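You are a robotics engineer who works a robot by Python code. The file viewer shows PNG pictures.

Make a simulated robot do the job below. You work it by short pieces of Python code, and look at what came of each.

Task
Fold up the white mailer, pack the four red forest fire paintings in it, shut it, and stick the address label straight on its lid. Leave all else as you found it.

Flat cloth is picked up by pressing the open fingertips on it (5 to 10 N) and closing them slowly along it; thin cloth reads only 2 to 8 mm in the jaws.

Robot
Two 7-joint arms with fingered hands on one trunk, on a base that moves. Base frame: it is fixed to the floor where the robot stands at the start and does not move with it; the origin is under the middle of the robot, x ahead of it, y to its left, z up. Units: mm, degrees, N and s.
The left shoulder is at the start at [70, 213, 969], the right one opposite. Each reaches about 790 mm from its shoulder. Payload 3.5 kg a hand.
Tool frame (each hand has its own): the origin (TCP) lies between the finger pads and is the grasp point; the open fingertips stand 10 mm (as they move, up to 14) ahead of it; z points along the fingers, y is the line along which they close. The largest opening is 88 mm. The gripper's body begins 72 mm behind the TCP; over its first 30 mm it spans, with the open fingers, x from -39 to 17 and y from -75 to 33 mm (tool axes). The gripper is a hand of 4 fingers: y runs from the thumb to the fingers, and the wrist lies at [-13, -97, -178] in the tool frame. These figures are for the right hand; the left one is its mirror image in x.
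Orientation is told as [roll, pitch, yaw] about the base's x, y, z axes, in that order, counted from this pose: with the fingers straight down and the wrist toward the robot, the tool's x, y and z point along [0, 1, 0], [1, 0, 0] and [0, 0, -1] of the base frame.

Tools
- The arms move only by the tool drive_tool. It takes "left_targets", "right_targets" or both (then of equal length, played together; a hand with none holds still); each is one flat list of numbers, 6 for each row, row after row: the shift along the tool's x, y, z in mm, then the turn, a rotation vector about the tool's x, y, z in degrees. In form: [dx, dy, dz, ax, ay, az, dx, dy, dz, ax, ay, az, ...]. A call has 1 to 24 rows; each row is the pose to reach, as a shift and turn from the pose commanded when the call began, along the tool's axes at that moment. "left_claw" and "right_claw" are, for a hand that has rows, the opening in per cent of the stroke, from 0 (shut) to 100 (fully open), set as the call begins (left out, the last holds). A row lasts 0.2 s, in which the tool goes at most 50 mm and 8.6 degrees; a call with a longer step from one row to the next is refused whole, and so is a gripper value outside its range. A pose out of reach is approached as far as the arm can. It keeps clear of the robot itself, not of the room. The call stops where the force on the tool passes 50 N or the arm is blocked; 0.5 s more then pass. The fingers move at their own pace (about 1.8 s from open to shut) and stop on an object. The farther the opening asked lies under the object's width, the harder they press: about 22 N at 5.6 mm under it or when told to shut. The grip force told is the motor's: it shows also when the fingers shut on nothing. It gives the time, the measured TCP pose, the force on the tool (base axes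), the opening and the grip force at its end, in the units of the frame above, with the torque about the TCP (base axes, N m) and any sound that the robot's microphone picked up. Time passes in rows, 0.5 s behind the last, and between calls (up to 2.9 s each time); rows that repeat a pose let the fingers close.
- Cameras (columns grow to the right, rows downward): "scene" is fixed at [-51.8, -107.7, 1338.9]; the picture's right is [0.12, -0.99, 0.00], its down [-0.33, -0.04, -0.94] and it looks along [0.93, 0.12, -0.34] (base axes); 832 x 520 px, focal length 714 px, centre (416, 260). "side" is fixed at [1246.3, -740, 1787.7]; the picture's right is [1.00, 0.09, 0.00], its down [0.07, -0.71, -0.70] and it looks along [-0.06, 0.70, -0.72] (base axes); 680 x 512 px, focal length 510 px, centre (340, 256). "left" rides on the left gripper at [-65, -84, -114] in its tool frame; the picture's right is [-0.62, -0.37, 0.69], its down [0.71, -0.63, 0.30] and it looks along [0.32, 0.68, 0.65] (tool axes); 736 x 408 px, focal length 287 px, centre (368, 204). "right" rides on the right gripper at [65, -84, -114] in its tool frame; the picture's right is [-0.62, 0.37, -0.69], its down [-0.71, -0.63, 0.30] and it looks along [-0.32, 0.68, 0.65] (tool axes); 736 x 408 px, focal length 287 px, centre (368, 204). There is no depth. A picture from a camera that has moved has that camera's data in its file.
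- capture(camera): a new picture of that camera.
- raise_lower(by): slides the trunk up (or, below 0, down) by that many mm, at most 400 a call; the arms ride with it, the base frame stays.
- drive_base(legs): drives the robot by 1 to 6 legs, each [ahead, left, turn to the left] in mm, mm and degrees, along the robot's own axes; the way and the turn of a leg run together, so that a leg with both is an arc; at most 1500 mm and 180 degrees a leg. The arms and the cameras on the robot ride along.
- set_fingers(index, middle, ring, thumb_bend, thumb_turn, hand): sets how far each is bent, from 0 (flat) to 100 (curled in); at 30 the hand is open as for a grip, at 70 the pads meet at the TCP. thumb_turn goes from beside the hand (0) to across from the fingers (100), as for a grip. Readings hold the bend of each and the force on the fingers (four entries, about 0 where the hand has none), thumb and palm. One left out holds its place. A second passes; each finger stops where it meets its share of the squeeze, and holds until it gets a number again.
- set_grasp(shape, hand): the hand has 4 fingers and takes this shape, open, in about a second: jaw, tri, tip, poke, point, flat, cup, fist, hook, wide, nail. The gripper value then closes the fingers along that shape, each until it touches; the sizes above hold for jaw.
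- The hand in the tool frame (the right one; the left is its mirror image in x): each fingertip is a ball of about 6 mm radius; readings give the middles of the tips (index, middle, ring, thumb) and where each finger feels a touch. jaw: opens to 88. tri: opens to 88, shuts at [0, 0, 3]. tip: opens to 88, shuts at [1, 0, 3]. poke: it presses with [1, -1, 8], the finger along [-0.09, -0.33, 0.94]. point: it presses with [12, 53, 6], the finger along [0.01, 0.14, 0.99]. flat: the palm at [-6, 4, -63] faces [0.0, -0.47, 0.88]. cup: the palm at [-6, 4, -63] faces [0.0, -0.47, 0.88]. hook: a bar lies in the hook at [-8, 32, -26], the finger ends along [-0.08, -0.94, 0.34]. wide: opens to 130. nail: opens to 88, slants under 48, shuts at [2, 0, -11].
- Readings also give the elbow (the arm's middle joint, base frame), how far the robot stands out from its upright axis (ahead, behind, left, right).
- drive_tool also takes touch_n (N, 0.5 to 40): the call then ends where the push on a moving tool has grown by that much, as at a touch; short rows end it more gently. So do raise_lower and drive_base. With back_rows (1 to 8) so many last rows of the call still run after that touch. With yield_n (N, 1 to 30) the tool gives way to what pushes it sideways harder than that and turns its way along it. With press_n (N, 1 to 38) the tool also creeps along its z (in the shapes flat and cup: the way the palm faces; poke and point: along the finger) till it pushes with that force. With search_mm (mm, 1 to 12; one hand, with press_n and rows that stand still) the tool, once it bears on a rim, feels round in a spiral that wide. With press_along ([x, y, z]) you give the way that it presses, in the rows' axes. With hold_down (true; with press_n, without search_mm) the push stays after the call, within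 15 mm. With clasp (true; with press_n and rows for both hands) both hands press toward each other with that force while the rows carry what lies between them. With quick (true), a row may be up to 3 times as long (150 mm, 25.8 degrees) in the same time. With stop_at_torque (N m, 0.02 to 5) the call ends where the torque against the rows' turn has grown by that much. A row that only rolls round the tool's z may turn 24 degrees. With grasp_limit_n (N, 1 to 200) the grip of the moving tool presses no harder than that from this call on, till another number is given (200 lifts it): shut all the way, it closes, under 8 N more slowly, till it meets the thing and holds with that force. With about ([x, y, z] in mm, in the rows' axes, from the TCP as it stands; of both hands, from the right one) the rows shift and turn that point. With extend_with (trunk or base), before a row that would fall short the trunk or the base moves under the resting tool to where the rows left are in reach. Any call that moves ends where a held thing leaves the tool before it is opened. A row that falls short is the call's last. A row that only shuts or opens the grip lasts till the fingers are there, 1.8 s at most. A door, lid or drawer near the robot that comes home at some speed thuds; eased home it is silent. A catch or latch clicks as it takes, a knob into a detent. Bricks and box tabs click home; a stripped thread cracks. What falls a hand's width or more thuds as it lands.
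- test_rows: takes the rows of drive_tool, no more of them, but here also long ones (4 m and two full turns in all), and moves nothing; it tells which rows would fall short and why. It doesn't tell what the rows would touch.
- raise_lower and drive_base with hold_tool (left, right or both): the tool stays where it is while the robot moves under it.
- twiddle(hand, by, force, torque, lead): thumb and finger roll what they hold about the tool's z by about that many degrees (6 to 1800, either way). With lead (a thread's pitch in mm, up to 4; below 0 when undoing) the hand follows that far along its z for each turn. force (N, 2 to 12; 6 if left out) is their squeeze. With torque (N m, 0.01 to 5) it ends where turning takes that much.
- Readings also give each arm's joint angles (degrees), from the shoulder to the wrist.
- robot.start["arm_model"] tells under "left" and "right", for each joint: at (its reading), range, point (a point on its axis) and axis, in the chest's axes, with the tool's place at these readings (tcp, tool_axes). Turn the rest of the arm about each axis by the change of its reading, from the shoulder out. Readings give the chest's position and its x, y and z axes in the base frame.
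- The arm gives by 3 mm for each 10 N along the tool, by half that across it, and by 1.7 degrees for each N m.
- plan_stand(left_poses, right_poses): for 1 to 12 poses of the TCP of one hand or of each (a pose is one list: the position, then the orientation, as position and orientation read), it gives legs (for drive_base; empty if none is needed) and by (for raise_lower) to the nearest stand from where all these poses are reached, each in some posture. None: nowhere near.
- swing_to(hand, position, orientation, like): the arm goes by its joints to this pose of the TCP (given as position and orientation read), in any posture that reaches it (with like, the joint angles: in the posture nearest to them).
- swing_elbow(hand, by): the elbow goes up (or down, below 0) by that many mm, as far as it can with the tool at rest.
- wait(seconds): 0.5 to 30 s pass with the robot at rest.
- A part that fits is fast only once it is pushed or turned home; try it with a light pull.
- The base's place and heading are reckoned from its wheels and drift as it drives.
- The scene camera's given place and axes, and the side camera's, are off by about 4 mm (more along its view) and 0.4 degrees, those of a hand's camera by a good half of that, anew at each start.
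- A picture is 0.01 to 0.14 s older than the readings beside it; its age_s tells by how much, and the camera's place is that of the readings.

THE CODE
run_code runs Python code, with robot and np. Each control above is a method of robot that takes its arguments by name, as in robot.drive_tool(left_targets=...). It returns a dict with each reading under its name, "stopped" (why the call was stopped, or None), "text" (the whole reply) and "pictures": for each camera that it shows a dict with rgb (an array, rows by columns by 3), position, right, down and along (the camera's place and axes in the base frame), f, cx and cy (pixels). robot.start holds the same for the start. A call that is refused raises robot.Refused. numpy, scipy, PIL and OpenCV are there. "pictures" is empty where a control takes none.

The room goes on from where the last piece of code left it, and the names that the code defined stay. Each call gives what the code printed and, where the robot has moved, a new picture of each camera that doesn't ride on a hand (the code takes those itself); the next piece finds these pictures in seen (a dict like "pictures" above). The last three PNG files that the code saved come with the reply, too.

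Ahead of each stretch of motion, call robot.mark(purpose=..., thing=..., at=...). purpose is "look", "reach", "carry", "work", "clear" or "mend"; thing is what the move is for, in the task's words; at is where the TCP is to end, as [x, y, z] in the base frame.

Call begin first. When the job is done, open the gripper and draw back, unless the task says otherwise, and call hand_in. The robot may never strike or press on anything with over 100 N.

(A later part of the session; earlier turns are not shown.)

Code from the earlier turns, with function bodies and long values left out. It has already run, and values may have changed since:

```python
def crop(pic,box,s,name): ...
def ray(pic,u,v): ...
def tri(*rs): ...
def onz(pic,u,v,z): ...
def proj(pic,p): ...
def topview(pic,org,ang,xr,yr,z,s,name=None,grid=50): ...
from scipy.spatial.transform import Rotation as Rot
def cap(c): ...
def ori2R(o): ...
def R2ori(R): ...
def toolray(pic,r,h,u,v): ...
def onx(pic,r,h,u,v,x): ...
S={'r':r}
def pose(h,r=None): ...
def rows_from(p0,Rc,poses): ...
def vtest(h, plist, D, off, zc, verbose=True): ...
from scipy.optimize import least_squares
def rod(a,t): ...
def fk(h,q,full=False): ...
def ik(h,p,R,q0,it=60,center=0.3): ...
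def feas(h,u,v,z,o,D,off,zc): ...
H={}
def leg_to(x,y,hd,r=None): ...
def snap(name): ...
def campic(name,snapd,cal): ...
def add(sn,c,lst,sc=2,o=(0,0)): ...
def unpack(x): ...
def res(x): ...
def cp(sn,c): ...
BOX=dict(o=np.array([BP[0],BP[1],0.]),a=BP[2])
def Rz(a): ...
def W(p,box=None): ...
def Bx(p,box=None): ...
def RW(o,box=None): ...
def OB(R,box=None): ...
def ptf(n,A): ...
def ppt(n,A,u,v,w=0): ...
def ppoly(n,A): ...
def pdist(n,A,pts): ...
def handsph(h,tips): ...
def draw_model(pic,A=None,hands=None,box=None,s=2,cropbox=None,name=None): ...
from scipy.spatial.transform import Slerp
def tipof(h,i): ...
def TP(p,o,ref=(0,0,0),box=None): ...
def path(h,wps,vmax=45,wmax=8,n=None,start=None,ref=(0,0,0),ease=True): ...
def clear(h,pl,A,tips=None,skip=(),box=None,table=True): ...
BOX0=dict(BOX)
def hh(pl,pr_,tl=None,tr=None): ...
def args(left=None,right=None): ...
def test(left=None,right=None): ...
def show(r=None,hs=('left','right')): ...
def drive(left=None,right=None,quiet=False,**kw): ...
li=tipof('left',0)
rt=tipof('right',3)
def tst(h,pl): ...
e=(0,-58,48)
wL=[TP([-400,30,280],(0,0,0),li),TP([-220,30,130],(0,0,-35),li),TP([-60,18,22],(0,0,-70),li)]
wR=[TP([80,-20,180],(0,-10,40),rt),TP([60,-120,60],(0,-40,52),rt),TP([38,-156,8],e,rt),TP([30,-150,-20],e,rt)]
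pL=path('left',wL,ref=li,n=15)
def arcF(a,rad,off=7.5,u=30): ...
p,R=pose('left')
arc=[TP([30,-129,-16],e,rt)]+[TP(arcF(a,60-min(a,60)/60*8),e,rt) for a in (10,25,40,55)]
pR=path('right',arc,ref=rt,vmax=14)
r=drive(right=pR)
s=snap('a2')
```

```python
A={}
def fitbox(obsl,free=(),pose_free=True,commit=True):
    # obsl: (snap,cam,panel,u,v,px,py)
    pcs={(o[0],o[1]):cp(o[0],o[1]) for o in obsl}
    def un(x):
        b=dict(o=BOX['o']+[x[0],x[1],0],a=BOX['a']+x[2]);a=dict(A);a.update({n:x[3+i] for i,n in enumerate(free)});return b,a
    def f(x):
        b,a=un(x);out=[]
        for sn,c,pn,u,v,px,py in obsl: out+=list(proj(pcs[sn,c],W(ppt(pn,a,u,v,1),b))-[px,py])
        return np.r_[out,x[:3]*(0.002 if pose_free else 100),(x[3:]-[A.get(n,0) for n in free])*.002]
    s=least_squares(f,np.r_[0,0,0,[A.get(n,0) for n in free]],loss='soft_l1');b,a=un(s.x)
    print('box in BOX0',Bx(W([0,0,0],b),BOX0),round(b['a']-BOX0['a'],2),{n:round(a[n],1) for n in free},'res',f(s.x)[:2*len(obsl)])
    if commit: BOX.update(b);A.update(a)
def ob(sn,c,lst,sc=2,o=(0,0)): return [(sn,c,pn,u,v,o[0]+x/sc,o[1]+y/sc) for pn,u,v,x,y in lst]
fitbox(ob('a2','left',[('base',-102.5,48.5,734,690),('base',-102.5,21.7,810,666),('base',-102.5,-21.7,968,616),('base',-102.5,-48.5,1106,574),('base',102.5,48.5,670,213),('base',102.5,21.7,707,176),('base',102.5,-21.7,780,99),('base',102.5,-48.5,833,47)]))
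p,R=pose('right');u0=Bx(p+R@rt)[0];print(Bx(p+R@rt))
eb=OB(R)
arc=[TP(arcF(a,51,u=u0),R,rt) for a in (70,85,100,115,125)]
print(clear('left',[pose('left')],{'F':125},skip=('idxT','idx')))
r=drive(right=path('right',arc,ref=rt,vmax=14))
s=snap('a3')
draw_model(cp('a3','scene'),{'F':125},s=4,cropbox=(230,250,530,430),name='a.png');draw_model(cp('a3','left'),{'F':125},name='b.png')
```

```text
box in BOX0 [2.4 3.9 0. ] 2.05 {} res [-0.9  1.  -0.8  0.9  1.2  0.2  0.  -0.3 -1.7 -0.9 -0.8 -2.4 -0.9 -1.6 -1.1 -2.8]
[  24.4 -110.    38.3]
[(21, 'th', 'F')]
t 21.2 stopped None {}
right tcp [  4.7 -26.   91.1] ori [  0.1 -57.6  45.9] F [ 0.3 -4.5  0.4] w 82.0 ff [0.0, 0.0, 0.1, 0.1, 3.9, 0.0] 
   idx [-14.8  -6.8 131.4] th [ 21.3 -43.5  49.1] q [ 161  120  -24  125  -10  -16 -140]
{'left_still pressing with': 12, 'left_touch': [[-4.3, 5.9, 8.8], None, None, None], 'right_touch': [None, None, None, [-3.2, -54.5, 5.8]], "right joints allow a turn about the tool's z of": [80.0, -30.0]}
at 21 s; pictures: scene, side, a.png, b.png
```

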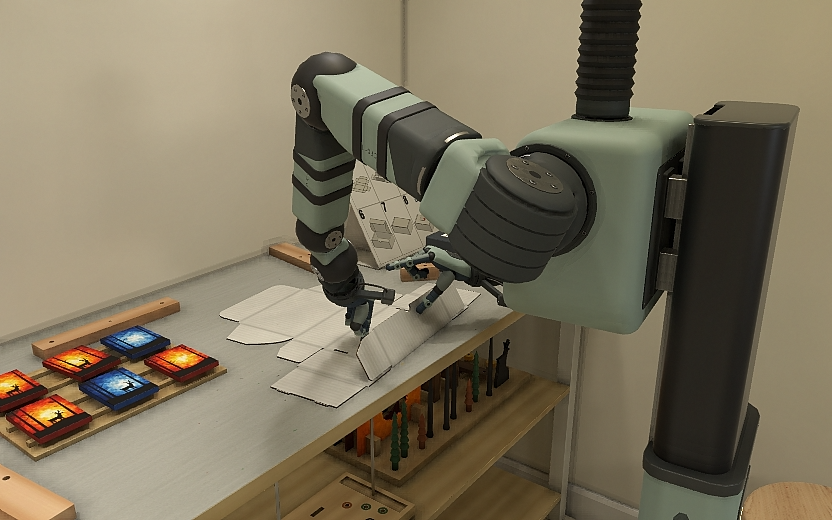

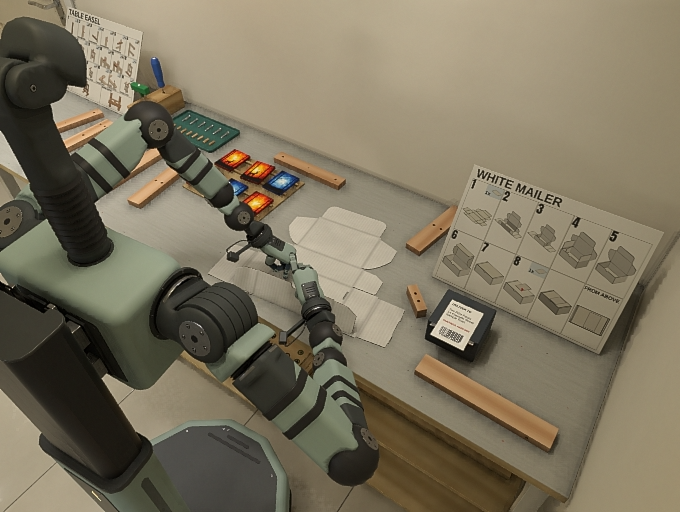

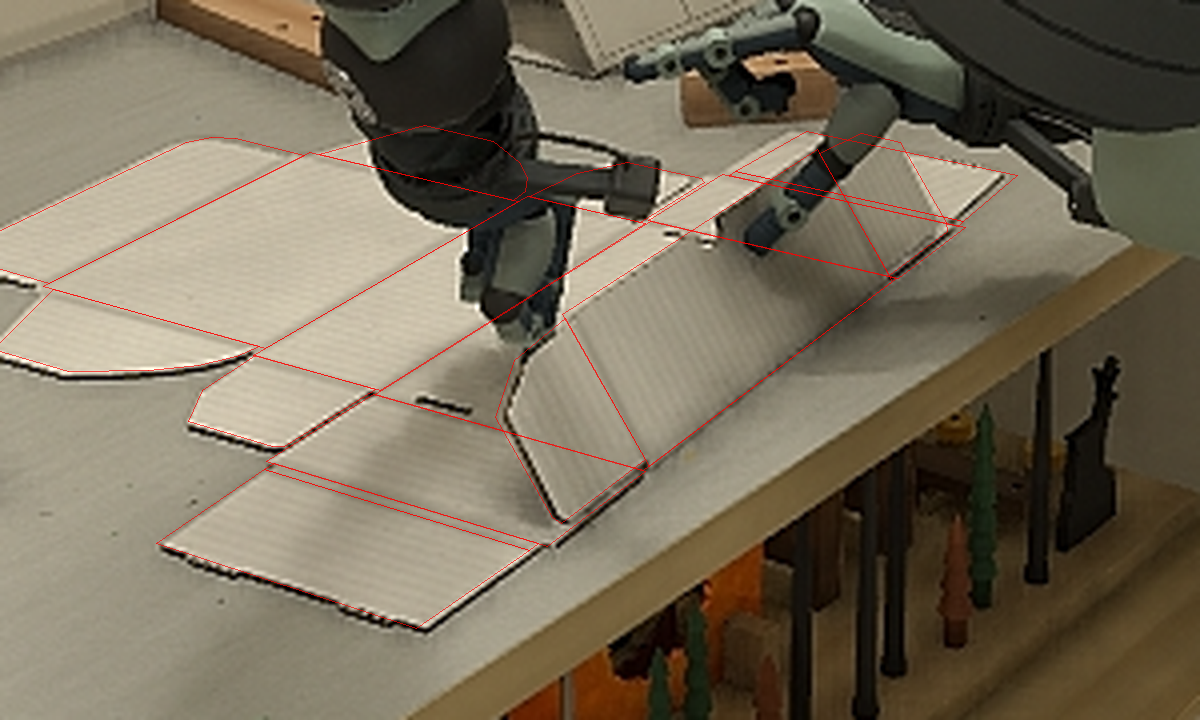

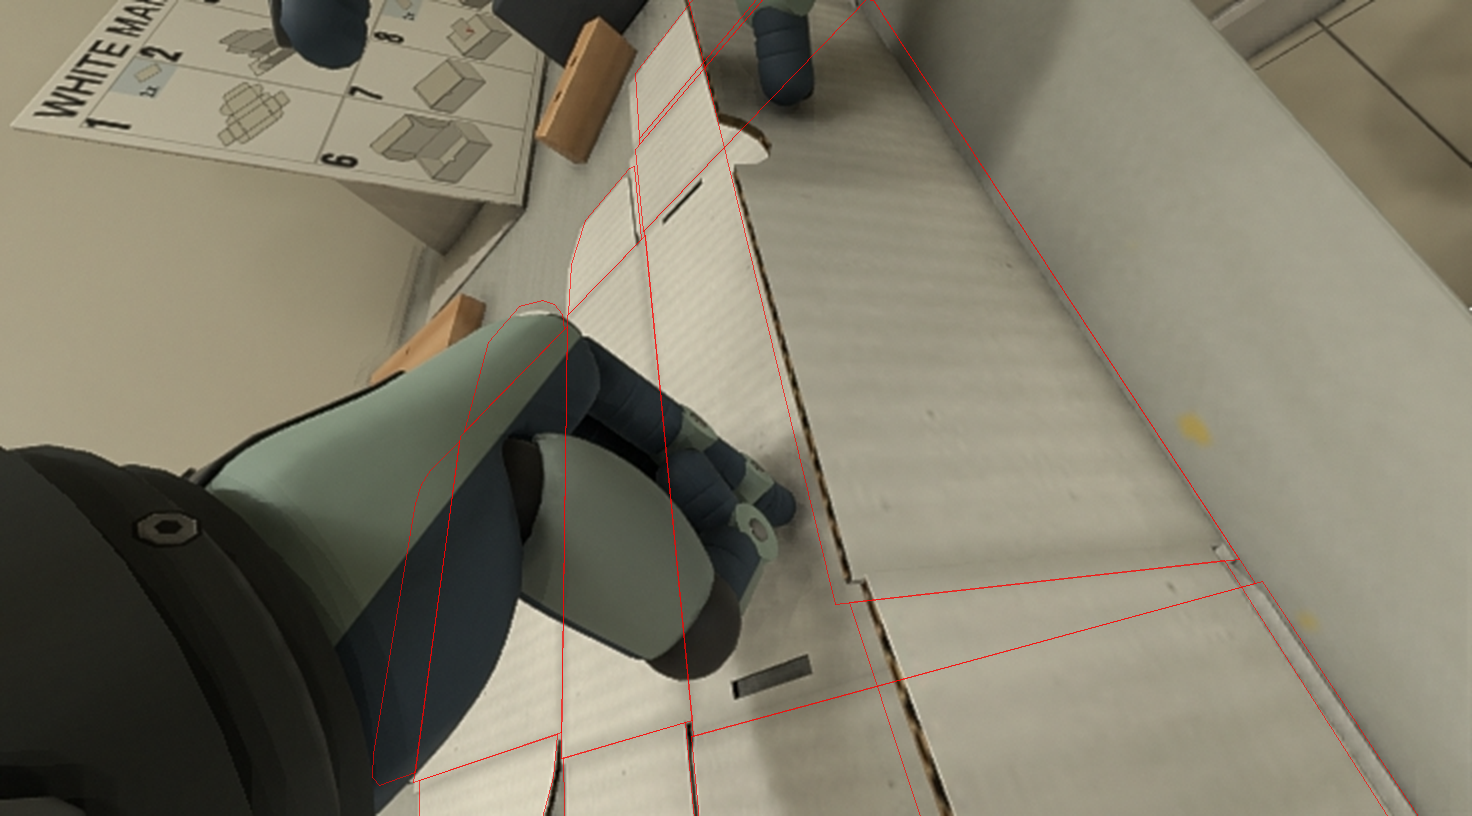

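```python
robot.mark(purpose="clear",thing="white mailer front wall",at=list(W([20,-80,100])))
p,R=pose('right')
arc=[TP(arcF(a,51,u=u),R,rt) for a,u in ((110,u0),(95,u0),(80,u0+4),(68,u0+10))]
r=drive(right=path('right',arc,ref=rt,vmax=18))
s=snap('a4')
draw_model(cp('a4','scene'),{'F':90},s=4,cropbox=(230,250,530,430),name='a.png');draw_model(cp('a4','left'),{'F':90},name='b.png')
```

```text
t 23.5 stopped None {}
right tcp [ 16.1 -74.3  91.1] ori [ -0.6 -57.9  46.4] F [0. 0. 0.] w 79.7 ff [0.0, 0.0, 0.0, 0.0, 0.3, 0.0] 
   idx [ -3.4 -55.4 131.6] th [ 32.8 -91.2  51.6] q [ 147  114  -21  130  -19  -20 -143]
{'left_still pressing with': 12, 'left_touch': [[-4.1, 6.3, 9.6], None, None, None], 'right_touch': [None, None, None, [-4.0, -41.9, 4.2]], "right joints allow a turn about the tool's z of": [60.0, -40.0]}
at 24 s; pictures: scene, side, a.png, b.png
```

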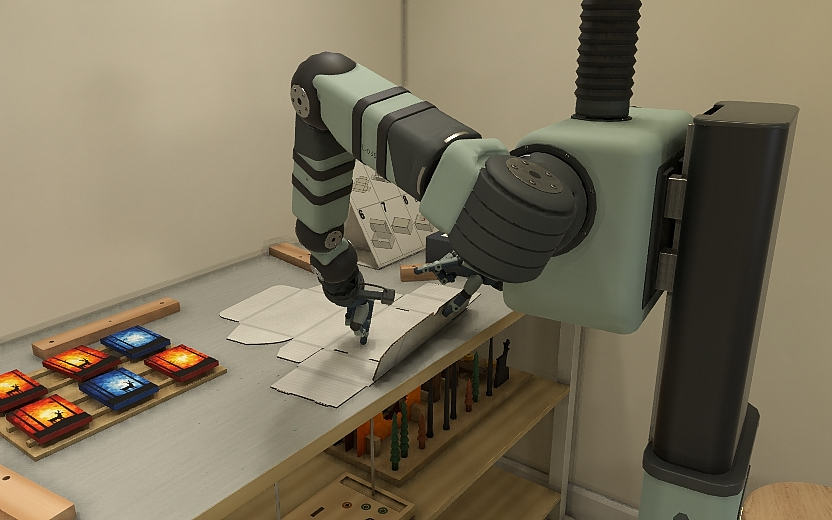

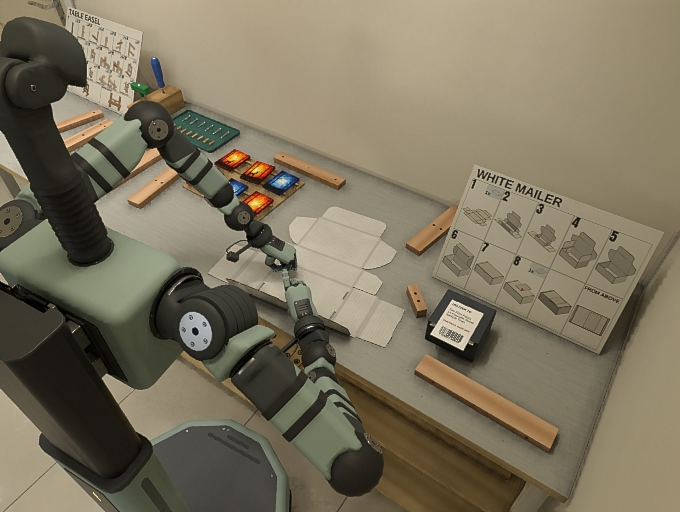

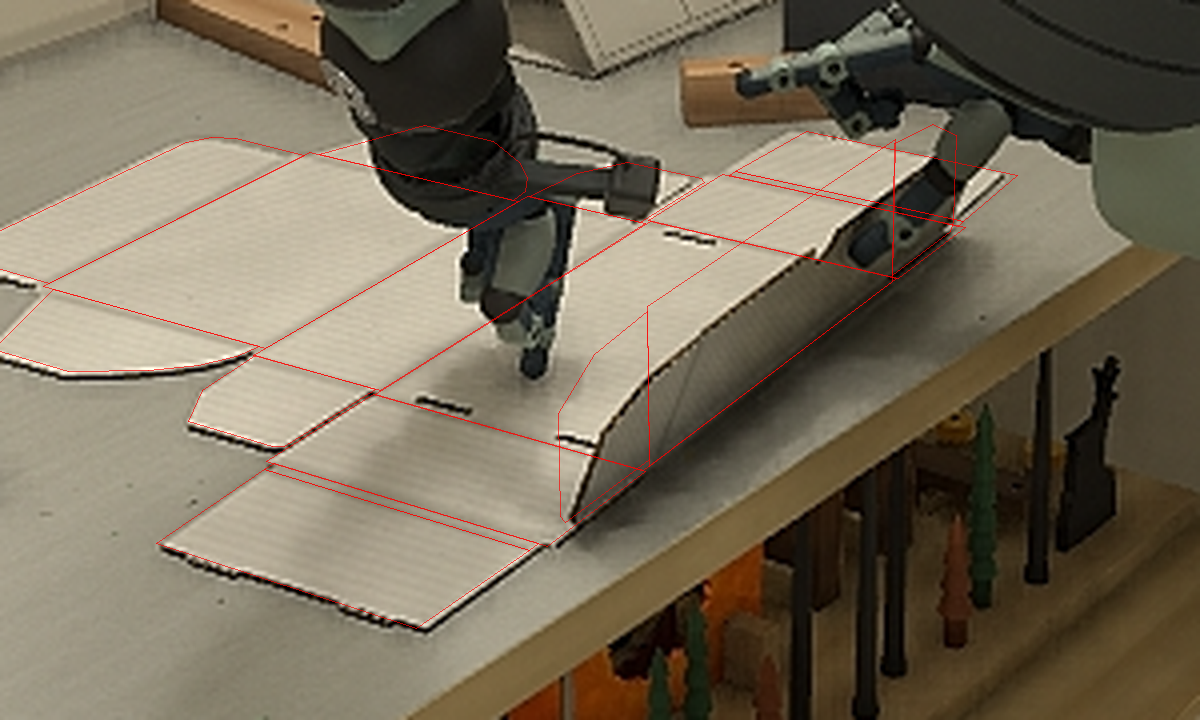

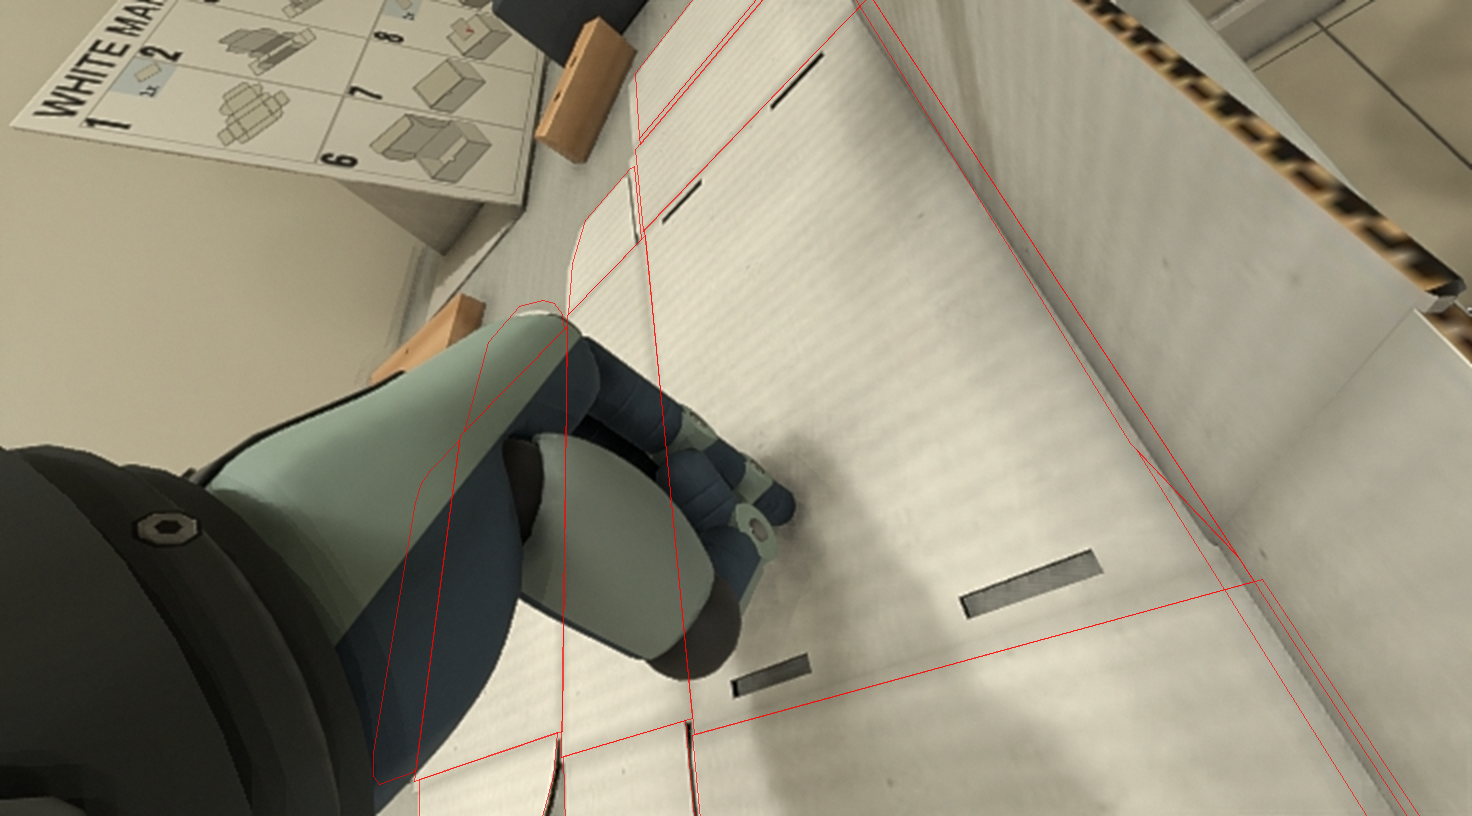

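```python
fitbox(ob('a4','left',[('base',-102.5,48.5,733,689),('base',-102.5,21.7,808,663),('base',-102.5,-21.7,964,608),('base',-102.5,-48.5,1097,561),('base',102.5,48.5,664,220),('base',102.5,21.7,701,182),('base',102.5,-21.7,772,106),('base',102.5,-48.5,823,55),('F',-105,-137,1455,294)])+ob('a4','scene',[('il',-252.5,-61,427,628),('il',-252.5,61,161,544),('ir',252.5,-61,1006,175),('eFl',-168,-118,600,440),('eFl',-143,-132,643,381)],4,(230,250)),free=('F',))
for a in range(120,165,5):print(a,clear('left',[pose('left')],{'F':a},skip=('idxT','idx')),np.min(pdist('F',{'F':a},Bx(pose('left')[0]+handsph('left',S['r']['left_fingertips'])[1]@pose('left')[1].T))))
p,R=pose('right');print(Bx(p+R@tipof('right',3)),OB(R),tipof('right',3))
crop(H['a4']['scene'],(330,270,410,360),12,'a.png')
```

```text
box in BOX0 [4.7 7.1 0. ] 3.37 {'F': np.float64(-61.1)} res [ -0.6   0.7  -0.5   0.4   0.6  -0.2  -0.3  -0.   -1.5  -0.9  -1.2  -1.9  -1.4  -1.3  -1.6  -2.6   0.2 112.2   0.4  -1.1   0.7  -0.5  -0.3  -1.7
   6.8  51.8   8.1  67.1]
120 [(25, 'th', 'F')] 36.09560703195825
125 [(21, 'th', 'F')] 30.55149764879936
130 [(16, 'th', 'F')] 25.5842275363401
135 [(12, 'th', 'F')] 21.644637211641303
140 [(9, 'th', 'F')] 19.406786534872445
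145 [(9, 'th', 'F')] 18.597916112588774
150 [(10, 'th', 'F')] 18.513726638555386
155 [(12, 'th', 'F')] 20.54995391577016
160 [(16, 'th', 'F')] 18.12349586533878
[ 28.3 -94.9  51.6] [ -0.6 -57.9  45.1] [  0.7 -46.1   0.9]
at 24 s; pictures: a.png
```

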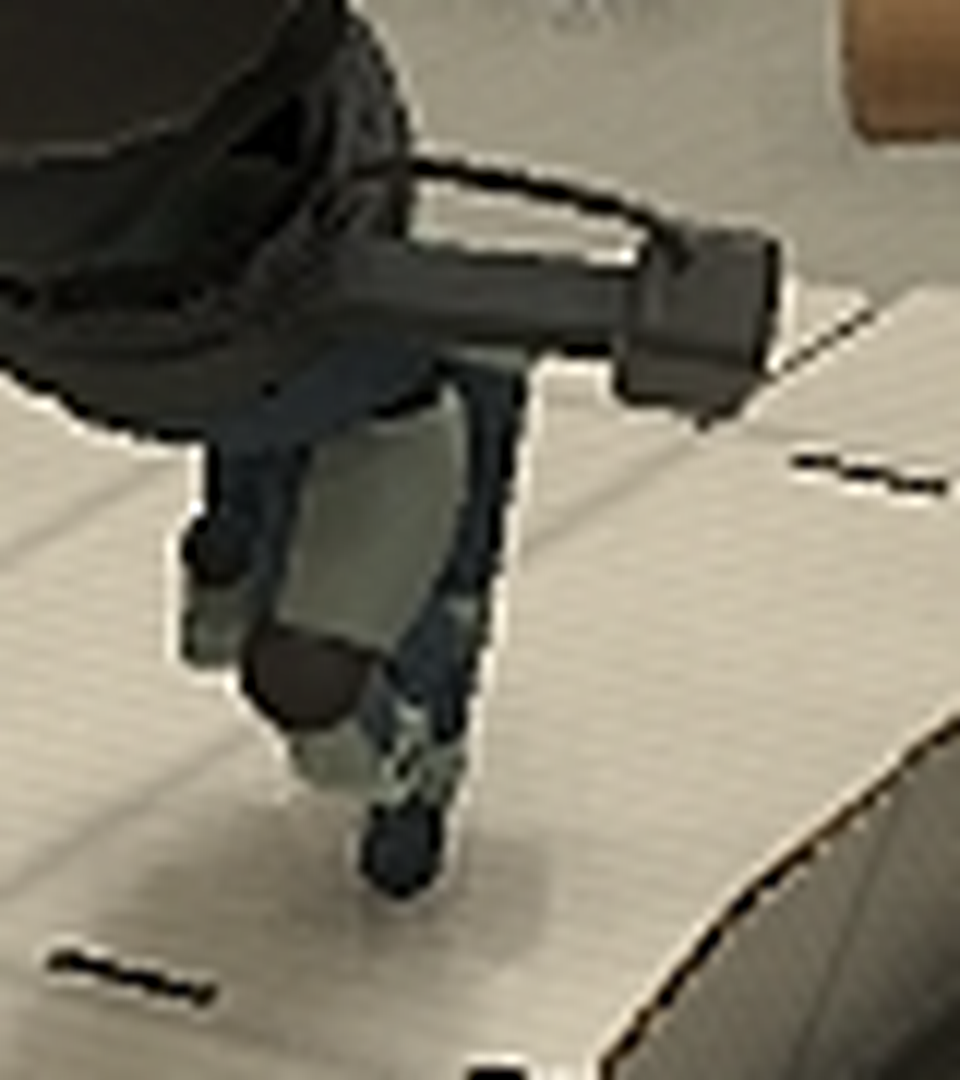

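```python
A['F']=68
fitbox(ob('a4','left',[('base',-102.5,48.5,733,689),('base',-102.5,21.7,808,663),('base',-102.5,-21.7,964,608),('base',-102.5,-48.5,1097,561),('base',102.5,48.5,664,220),('base',102.5,21.7,701,182),('base',102.5,-21.7,772,106),('base',102.5,-48.5,823,55),('F',-105,-137,1455,294)])+ob('a4','scene',[('il',-252.5,-61,427,628),('il',-252.5,61,161,544),('ir',252.5,-61,1006,175),('eFl',-168,-118,600,440),('eFl',-143,-132,643,381)],4,(230,250)),free=('F',))
robot.mark(purpose="work",thing="white mailer front wall",at=list(W([12,-5,75])))
p,R=pose('right');rt=tipof('right',3)
R1=RW((0,-45,40))
sl=Slerp([0,1],Rot.from_matrix([R,R1]))
angs=(85,100,115,130,140,147)
arc=[TP(arcF(a,52,u=30),sl(min(1,(a-70)/77)).as_matrix(),rt) for a in angs]
pR=path('right',arc,ref=rt,vmax=18)
print(hh([pose('left')],pR),tst('right',pR));print(clear('right',arc,[{'F':a} for a in angs],skip=('thT',)))
r=drive(right=pR+[pR[-1]]*2)
s=snap('a5')
draw_model(cp('a5','scene'),{'F':147},s=4,cropbox=(230,250,530,430),name='a.png');draw_model(cp('a5','left'),{'F':147},name='b.png')
```

```text
box in BOX0 [3.6 6.8 0. ] 2.96 {'F': np.float64(70.1)} res [-1.   2.6 -0.8  2.8  0.7  3.4  0.3  4.5 -0.8 -1.  -0.3 -1.9 -0.3 -1.3 -0.2 -2.7 -0.3 -3.9 -1.2 -0.9 -0.4 -0.5  0.3 -1.3 -0.4 -3.3  0.2 -2.2]
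[(76, 'palm', 'idxT'), (62, 'palm', 'idxT'), (50, 'palm', 'idxT'), (38, 'palm', 'idxT'), (26, 'palm', 'idxT'), (21, 'palm', 'idxT')] every row is in reach
[(6, 'th', 'F'), (8, 'th', 'F'), (9, 'th', 'F'), (10, 'th', 'F'), (11, 'th', 'F'), (11, 'th', 'F')]
t 25.8 stopped None {}
right tcp [ 9.1 -7.5 73. ] ori [  0.6 -44.5  39.6] F [  1.4 -10.   10.3] w 79.7 ff [0.0, 0.0, 0.1, 0.0, 13.7, 0.0] 
   idx [-13.6  20.2 106.1] th [ 27.8 -35.8  39.2] q [ 165  124  -18  128    4    3 -136]
{'left_mean force': [0.05, 4.29, 11.48], 'left_still pressing with': 12, 'left_touch': [[-2.6, 8.0, 9.5], None, None, None], 'right_mean force': [-2.63, -9.03, 10.1], 'right_touch': [None, None, None, [-1.2, -52.0, 7.3]], "right joints allow a turn about the tool's z of": [60.0, -20.0]}
at 26 s; pictures: scene, side, a.png, b.png
```

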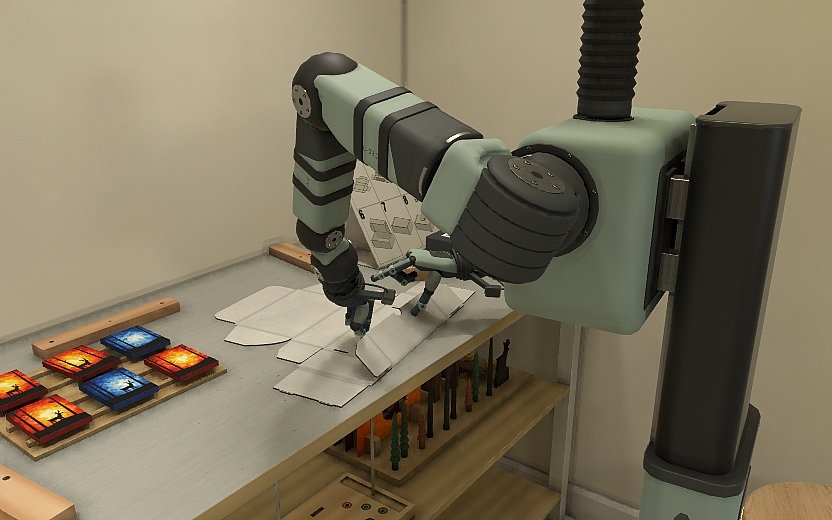

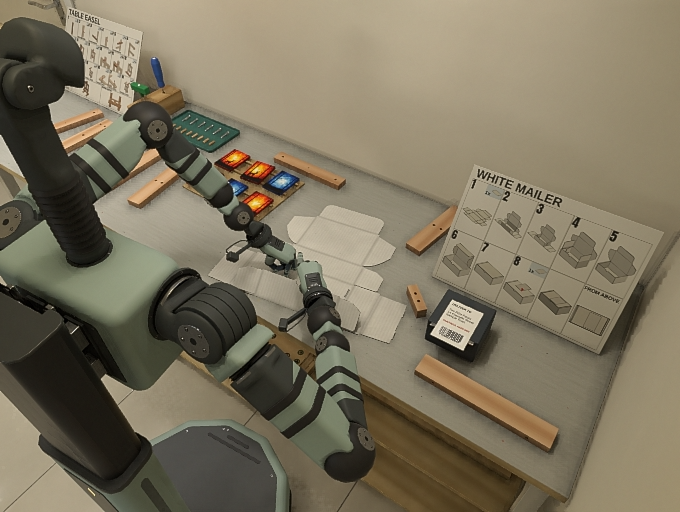

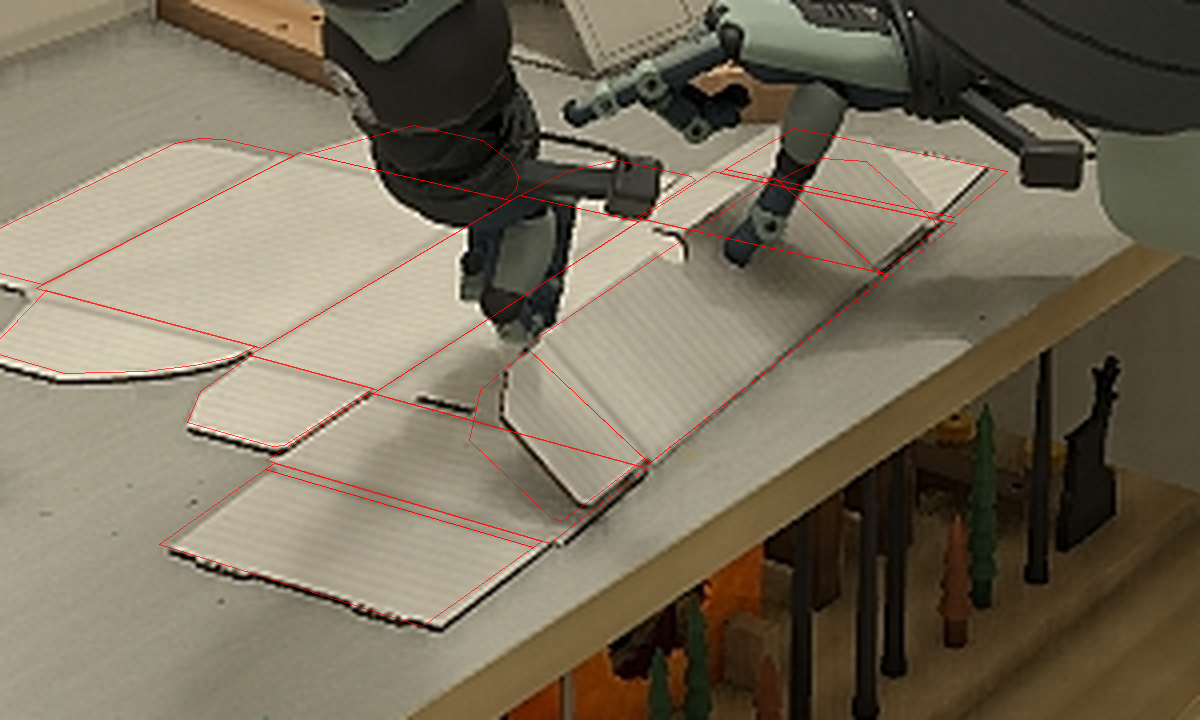

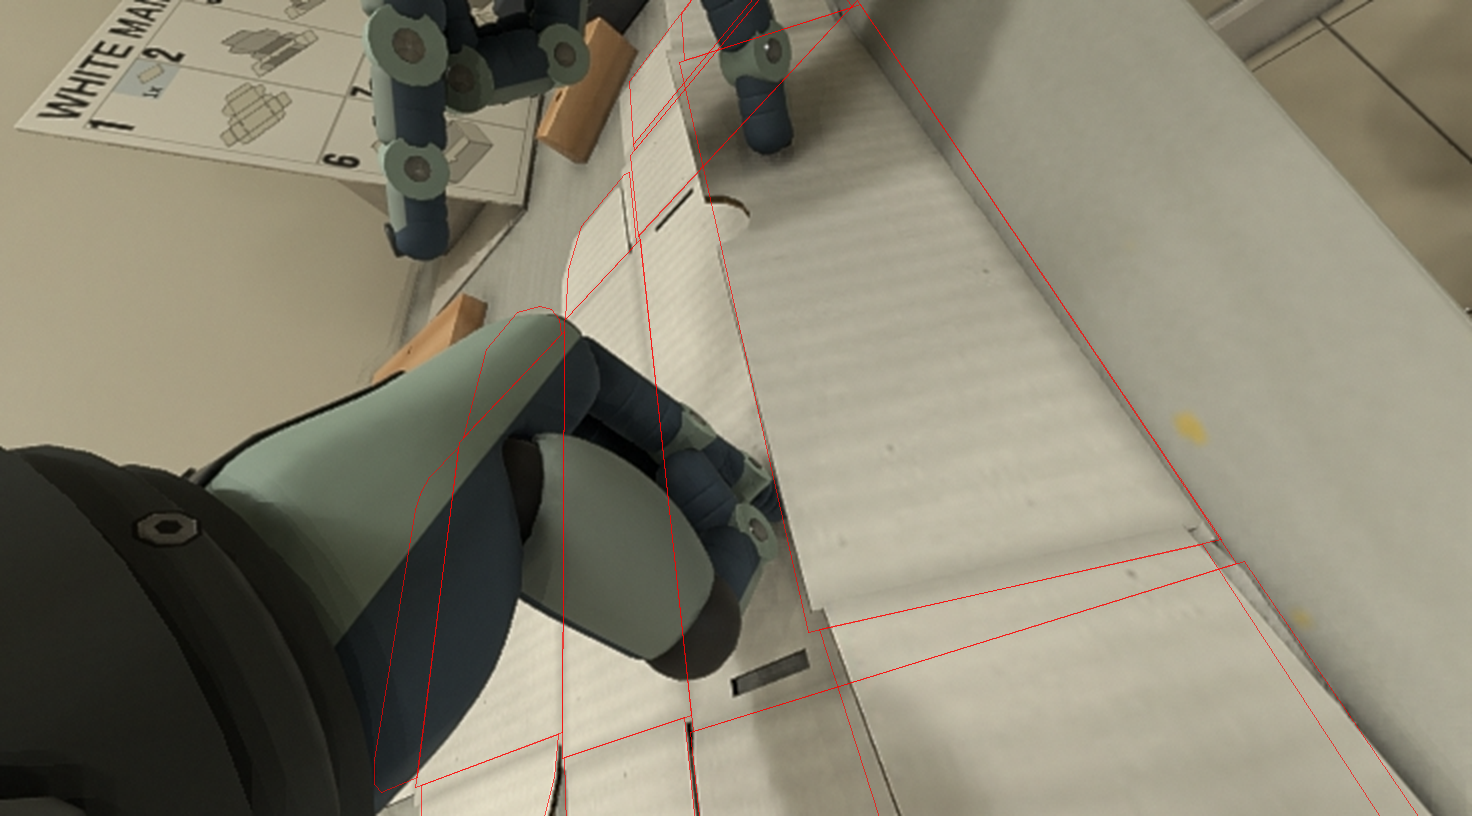

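```python
robot.mark(purpose="clear",thing="white mailer front wall",at=list(W([30,-65,90])))
fitbox(ob('a5','left',[('base',-102.5,48.5,733,688),('base',-102.5,21.7,806,659),('base',102.5,48.5,657,229),('base',102.5,21.7,692,191)])+ob('a5','scene',[('il',-252.5,-61,441,628),('il',-252.5,61,168,548),('ir',252.5,-61,988,168),('wl',-158,194,62,378)],4,(230,250)))
p,R=pose('right')
arc=[TP(arcF(a,52,u=u),R,rt) for a,u in ((130,29),(112,29),(95,31),(74,42))]
r=drive(right=path('right',arc,ref=rt,vmax=20))
s=snap('a6')
draw_model(cp('a6','scene'),{'F':90},s=4,cropbox=(230,250,530,430),name='a.png');draw_model(cp('a6','left'),{'F':90},name='b.png')
```

```text
box in BOX0 [ 5.2 10.2  0. ] 4.96 {} res [-0.1  0.8  0.4  0.3 -1.6 -1.3 -0.9 -2.4  0.1 -1.2  0.6 -0.6  0.1 -1.3 -0.3 -0.4]
t 27.5 stopped None {}
right tcp [ 23.5 -56.9  77.1] ori [ -0.1 -45.3  38.1] F [-0.2  0.9  0.1] w 79.7 ff [0.1, 0.0, 0.1, 0.1, 0.0, 0.0] 
   idx [  1.8 -28.9 110.7] th [ 43.6 -82.4  42.5] q [ 146  117  -10  134   -6   -2 -139]
{'left_still pressing with': 12, 'left_touch': [[-4.2, 6.9, 8.5], None, None, None], "right joints allow a turn about the tool's z of": [40.0, -50.0]}
at 28 s; pictures: scene, side, a.png, b.png
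```

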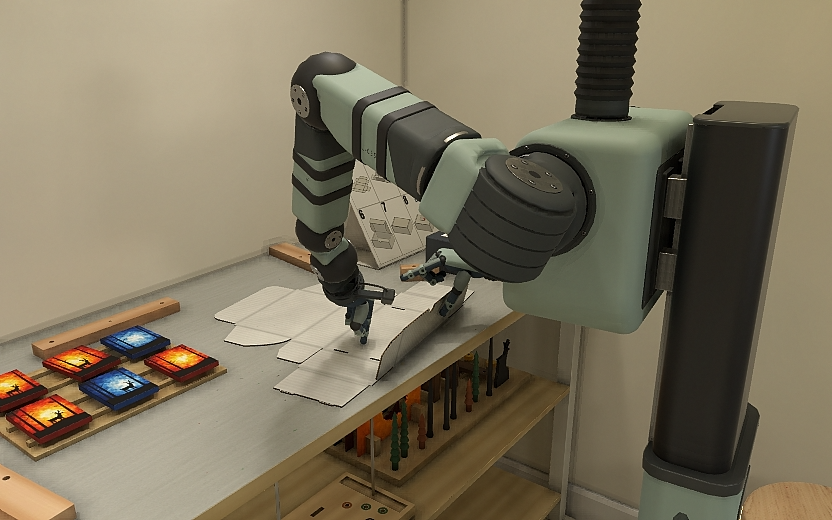

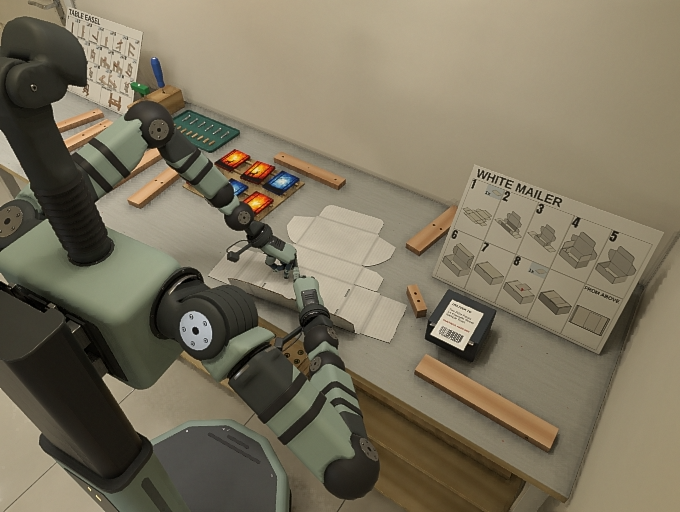

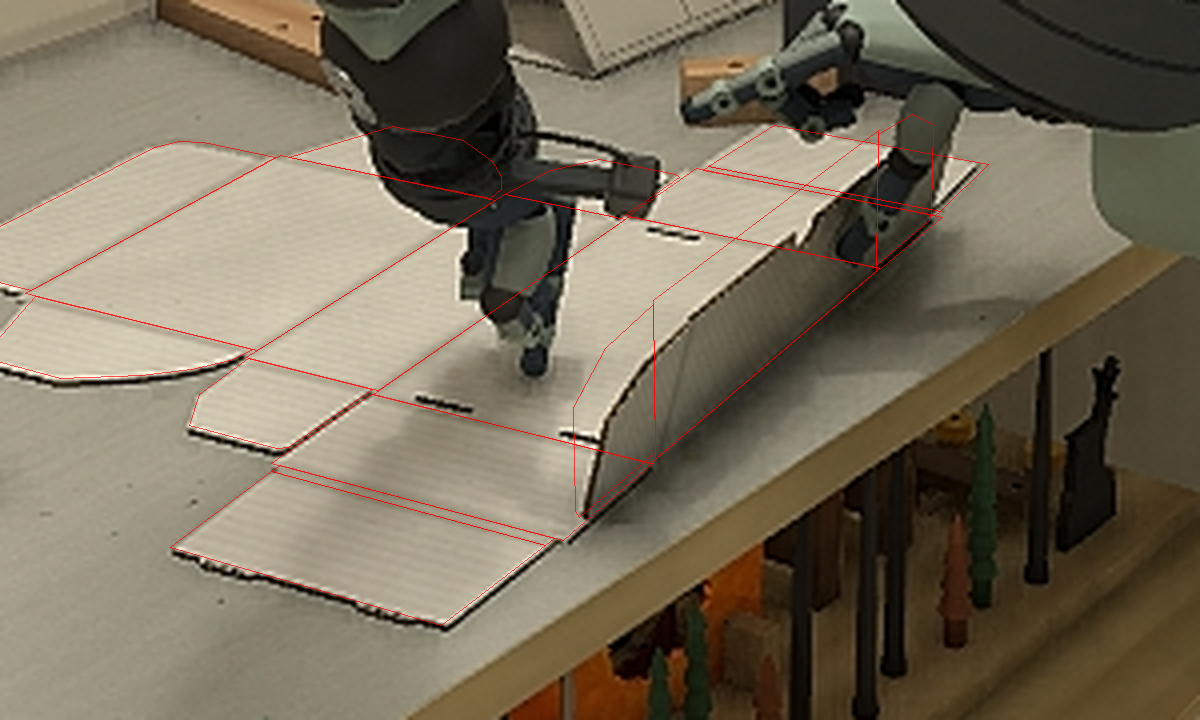

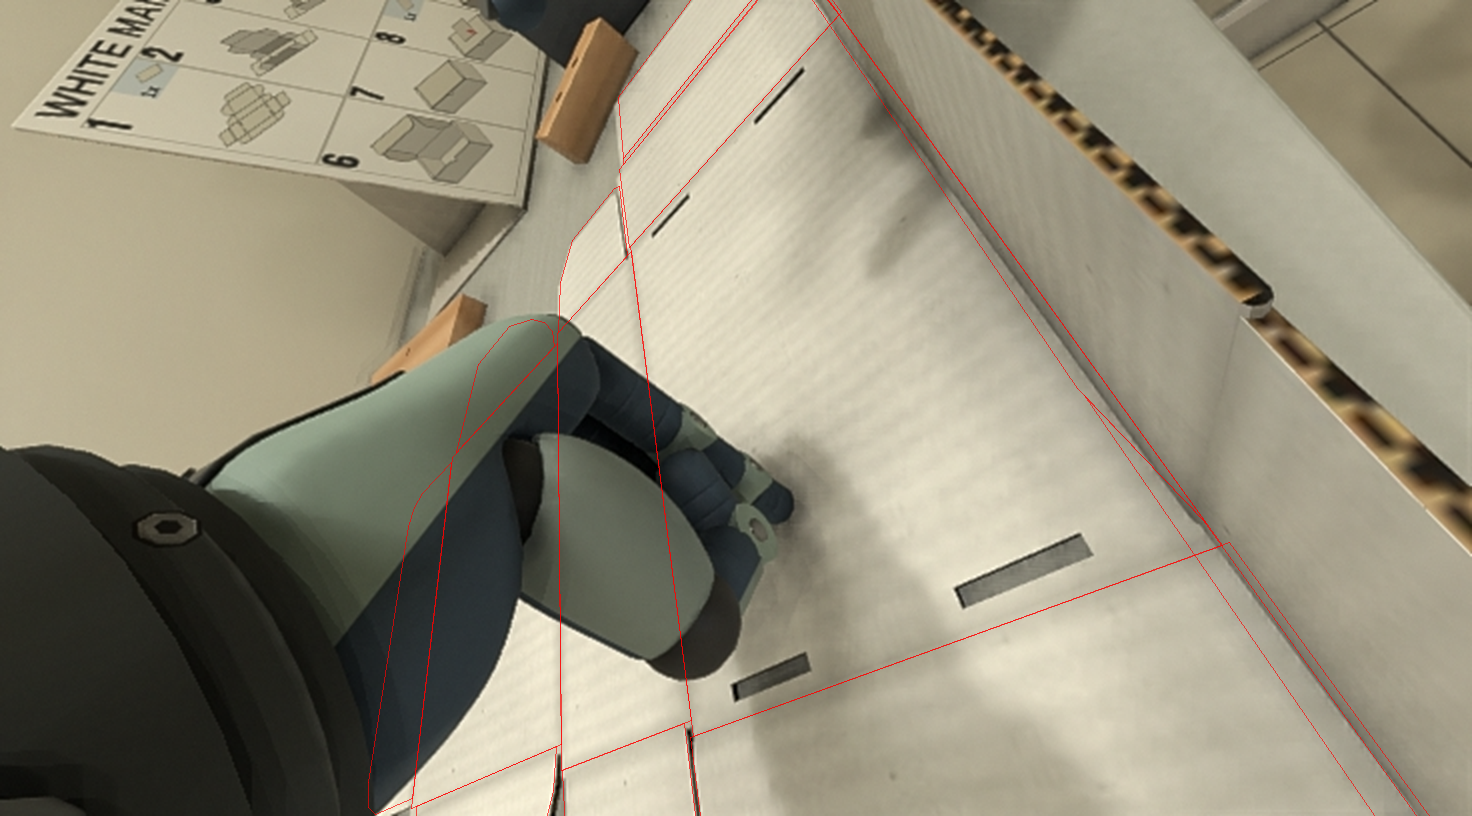

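```python
A['F']=77
o6=ob('a6','left',[('base',-102.5,48.5,734,692),('base',-102.5,21.7,808,662),('base',-102.5,-21.7,959,598),('base',-102.5,-48.5,1087,544),('base',102.5,48.5,653,235),('base',102.5,21.7,689,196),('base',102.5,-21.7,755,122),('base',102.5,-48.5,803,70)])+ob('a6','scene',[('il',-252.5,-61,445,626),('il',-252.5,61,172,549),('ir',252.5,-61,980,165),('wl',-158,194,60,380),('F',-105,-137,692,316),('F',-10,-137,794,233)],4,(230,250))
fitbox(o6,free=('F',))
p,R=pose('right');print(Bx(p+R@tipof('right',3)))
def sh(h,name):
    return SHP[name] if h=='right' else [[-t[0],t[1],t[2]] for t in SHP[name]]
SHP={'jaw':[[4.6,49,1.8],[-8.6,49.7,3.5],[-23.2,49.8,0],[.6,-50.7,1.4]],'jaw0':[[5,6,3],[-9,6,3],[-23,6,0],[0,-7,3]],'flat':[[5,87,-18],[-10,89,-16],[-25,86,-21],[35,10,-55]]}
ch=np.array(S['r']['chest position']);CA=np.array(S['r']['chest axes']).T
def ikw(h,pz,dz=0,q0=None):
    ch=np.array(S['r']['chest position'])+[0,0,dz];CA=np.array(S['r']['chest axes']).T
    q,e,m=ik(h,CA.T@(pz[0]-ch),CA.T@pz[1],q0 if q0 is not None else [100,30,10,90,0,0,-60]);return np.round(q).astype(int),round(e),round(m)
ft=np.array(sh('left','flat')[0])
for dz in(0,70,120):
    print(dz)
    print(' pinch',ikw('right',TP([28,-77,48],(0,-13,0)),dz),ikw('right',TP([28,-77,105],(5,-13,0)),dz))
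    print(' slip',ikw('left',TP([-120,195,12],(0,-5,-70),ft),dz),ikw('left',TP([-120,67,150],(0,-5,-80),ft),dz),ikw('left',TP([-120,-50,80],(0,-5,-90),ft),dz))
    print(' hold',ikw('right',TP([60,-30,8],(0,-5,80),SHP['flat'][0]),dz))
```

```text
box in BOX0 [ 5.6 11.4  0. ] 5.8 {'F': np.float64(76.0)} res [-0.6  1.2 -0.5  0.6  1.1  0.1 -0.1  0.6 -1.4 -1.3 -1.4 -1.9 -1.  -2.2 -1.2 -2.7  1.1 -0.7  0.8 -0.4  0.2 -1.1 -0.2 -0.2  0.1 -1.3  0.8 -1.6]
[ 41.9 -84.2  42.5]
0
 pinch (array([110,  39,  22, 144,  -1,  79, -47]), 36, 0) (array([132,  22,  26, 144,  45,  66,  19]), 109, 0)
 slip (array([ 96,  15,  29,  65, -12, -23, -75]), 0, 38) (array([125,  29,  31, 106,   0, -19, -82]), 0, 38) (array([121,  26,  21, 122, -10,  -6, -95]), 0, 22)
 hold (array([ 112,   33,  -13,   96,  -42,  -29, -104]), 0, 42)
70
 pinch (array([102,  10,  13, 137,  11,  83,  -8]), 0, 7) (array([  24,   60,   94,  144,  -62,   65, -155]), 18, 0)
 slip (array([ 82,  12,  29,  50, -16, -25, -76]), 0, 35) (array([116,  24,  25, 102, -10, -14, -84]), 0, 42) (array([109,  20,  17, 114, -19,  -3, -99]), 0, 30)
 hold (array([  96,   34,   -6,   84,  -44,  -27, -104]), 0, 40)
120
 pinch (array([ 93,  -2,  -1, 127, -19,  84, -19]), 0, 17) (array([  39,   60,   71,  137,  -62,   58, -140]), 0, 7)
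 slip (array([ 69,   8,  36,  32, -14, -32, -80]), 0, 30) (array([108,  21,  22,  97, -15, -11, -86]), 0, 44) (array([ 100,   17,   15,  106,  -23,   -2, -100]), 0, 38)
 hold (array([  84,   34,    0,   72,  -45,  -27, -102]), 0, 39)
at 28 s; pictures: none, as the robot has not moved
```

```python
A['F']=77
def plan2(wL,wR,refL=(0,0,0),refR=(0,0,0),**kw):
    a=path('left',wL,ref=refL,**kw);b=path('right',wR,ref=refR,**kw);n=max(len(a),len(b))
    return path('left',wL,ref=refL,n=n,**kw),path('right',wR,ref=refR,n=n,**kw)
def worst(c): 
    i=int(np.argmin([x[0] for x in c]));return i,c[i],[x[0] for x in c]
ftR=np.array(SHP['flat'][0]);pl0,Rl0=pose('left')
wL=[(pl0+[0,0,35],Rl0),TP([-55,-20,100],(0,-3,-45)),TP([-40,-84,112],(0,-12,-3))]
wR=[TP([90,-102,50],(0,-45,42),rt),TP([185,-100,62],(0,-38,50),rt),TP([190,-10,70],(0,-15,58),rt),TP([185,170,45],(0,0,58),ftR)]
pL,pR=plan2(wL,wR,refR=rt)
print(len(pL),worst(clear('left',pL,A)),worst(clear('right',pR,A)),worst(hh(pL,pR)))
print(tst('left',pL+[TP([-40,-77,48],(0,-13,0)),TP([-40,-77,108],(-5,-13,0))]))
print(tst('right',pR+[TP([120,200,10],(0,0,58),ftR),TP([120,160,110],(0,0,70),ftR),TP([120,67,150],(0,0,80),ftR),TP([120,-50,85],(0,0,90),ftR)]))
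```

```text
12 (0, (26, 'idxT', 'base'), [26, 50, 66, 74, 67, 60, 54, 48, 42, 37, 34, 33]) (0, (9, 'thT', 'F'), [9, 17, 17, 22, 23, 30, 56, 60, 54, 42, 29, 20]) (0, (70, 'idx', 'idxT'), [70, 103, 138, 162, 160, 151, 151, 170, 205, 252, 300, 323])
left hand would fall short: row 11, 12, 13, 14 (row 11: joint 2, 5 at its end (1 is at the shoulder); short by 12.0 mm and 7.0 degrees; the last pose is in reach with the trunk moved by 50.0 mm; with extend_with the robot looks fo
every row is in reach
at 28 s; pictures: scene, side
```

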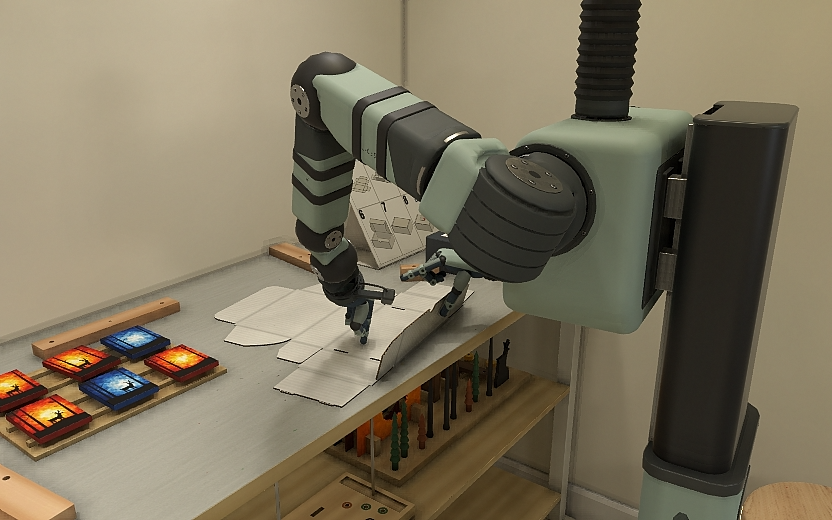

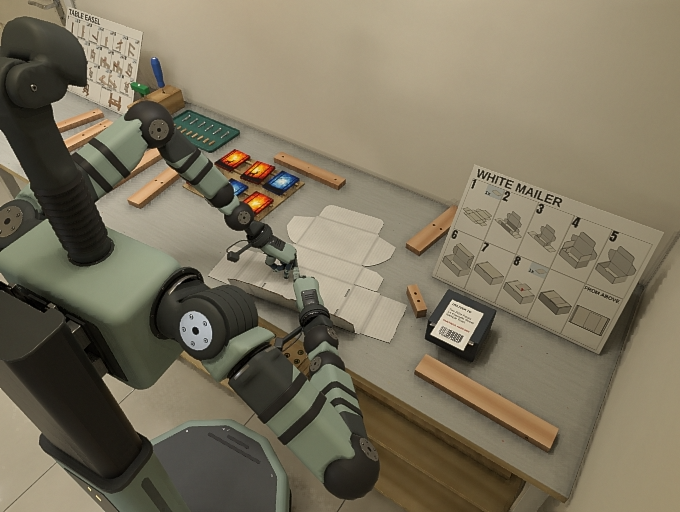

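```python
for u in(-40,-70):
  for ro in(-20,-35,-50):
    d=RW((ro,-13,0))[:,2]@Rz(BOX['a'])
    pin=np.array([u,-78,48.])
    wL=[(pl0+[0,0,35],Rl0),TP([-70,-20,95],(ro/3,-3,-45)),TP(pin-d*55,(ro,-12,-3))]
    pL=path('left',wL)
    print(u,ro,tst('left',pL+[TP(pin,(ro,-13,0)),TP(pin+[0,0,65],(ro-4,-13,0))]),ikw('left',TP(pin+[0,0,65],(ro-4,-13,0))),clear('left',[TP(pin,(ro,-13,0))],A,sh('left','jaw')))
```

```text
-40 -20 left hand would fall short: row 12, 13, 14 (row 12: joint 2, 5 at its end (1 is at the shoulder); short by 8.0 mm and 4.0 degrees; another posture of the arm reaches the last pose; with extend_with the robot looks for a place from (array([119, -23,  64, 127,  84,  40,  84]), 27, 0) [(25, 'ring', 'F')]
-40 -35 every row is in reach (array([ 75,  18,  69, 134,  -5,  86, -45]), 0, 10) [(14, 'palm', 'F')]
-40 -50 every row is in reach (array([  34,   23,   85,  132,  -58,   54, -119]), 0, 12) [(-1, 'palm', 'eFl')]
-70 -20 left hand would fall short: row 12, 13, 14 (row 12: joint 2, 5 at its end (1 is at the shoulder); short by 8.0 mm and 4.0 degrees; another posture of the arm reaches the last pose; with extend_with the robot looks for a place from (array([122, -23,  61, 134,  84,  42,  91]), 25, 0) [(25, 'ring', 'F')]
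-70 -35 every row is in reach (array([ 88,  18,  55, 139, -13,  85, -38]), 0, 5) [(17, 'palm', 'eFl')]
-70 -50 every row is in reach (array([  35,   31,   84,  137,  -55,   52, -115]), 0, 7) [(1, 'palm', 'eFl')]
at 28 s; pictures: scene, side
```

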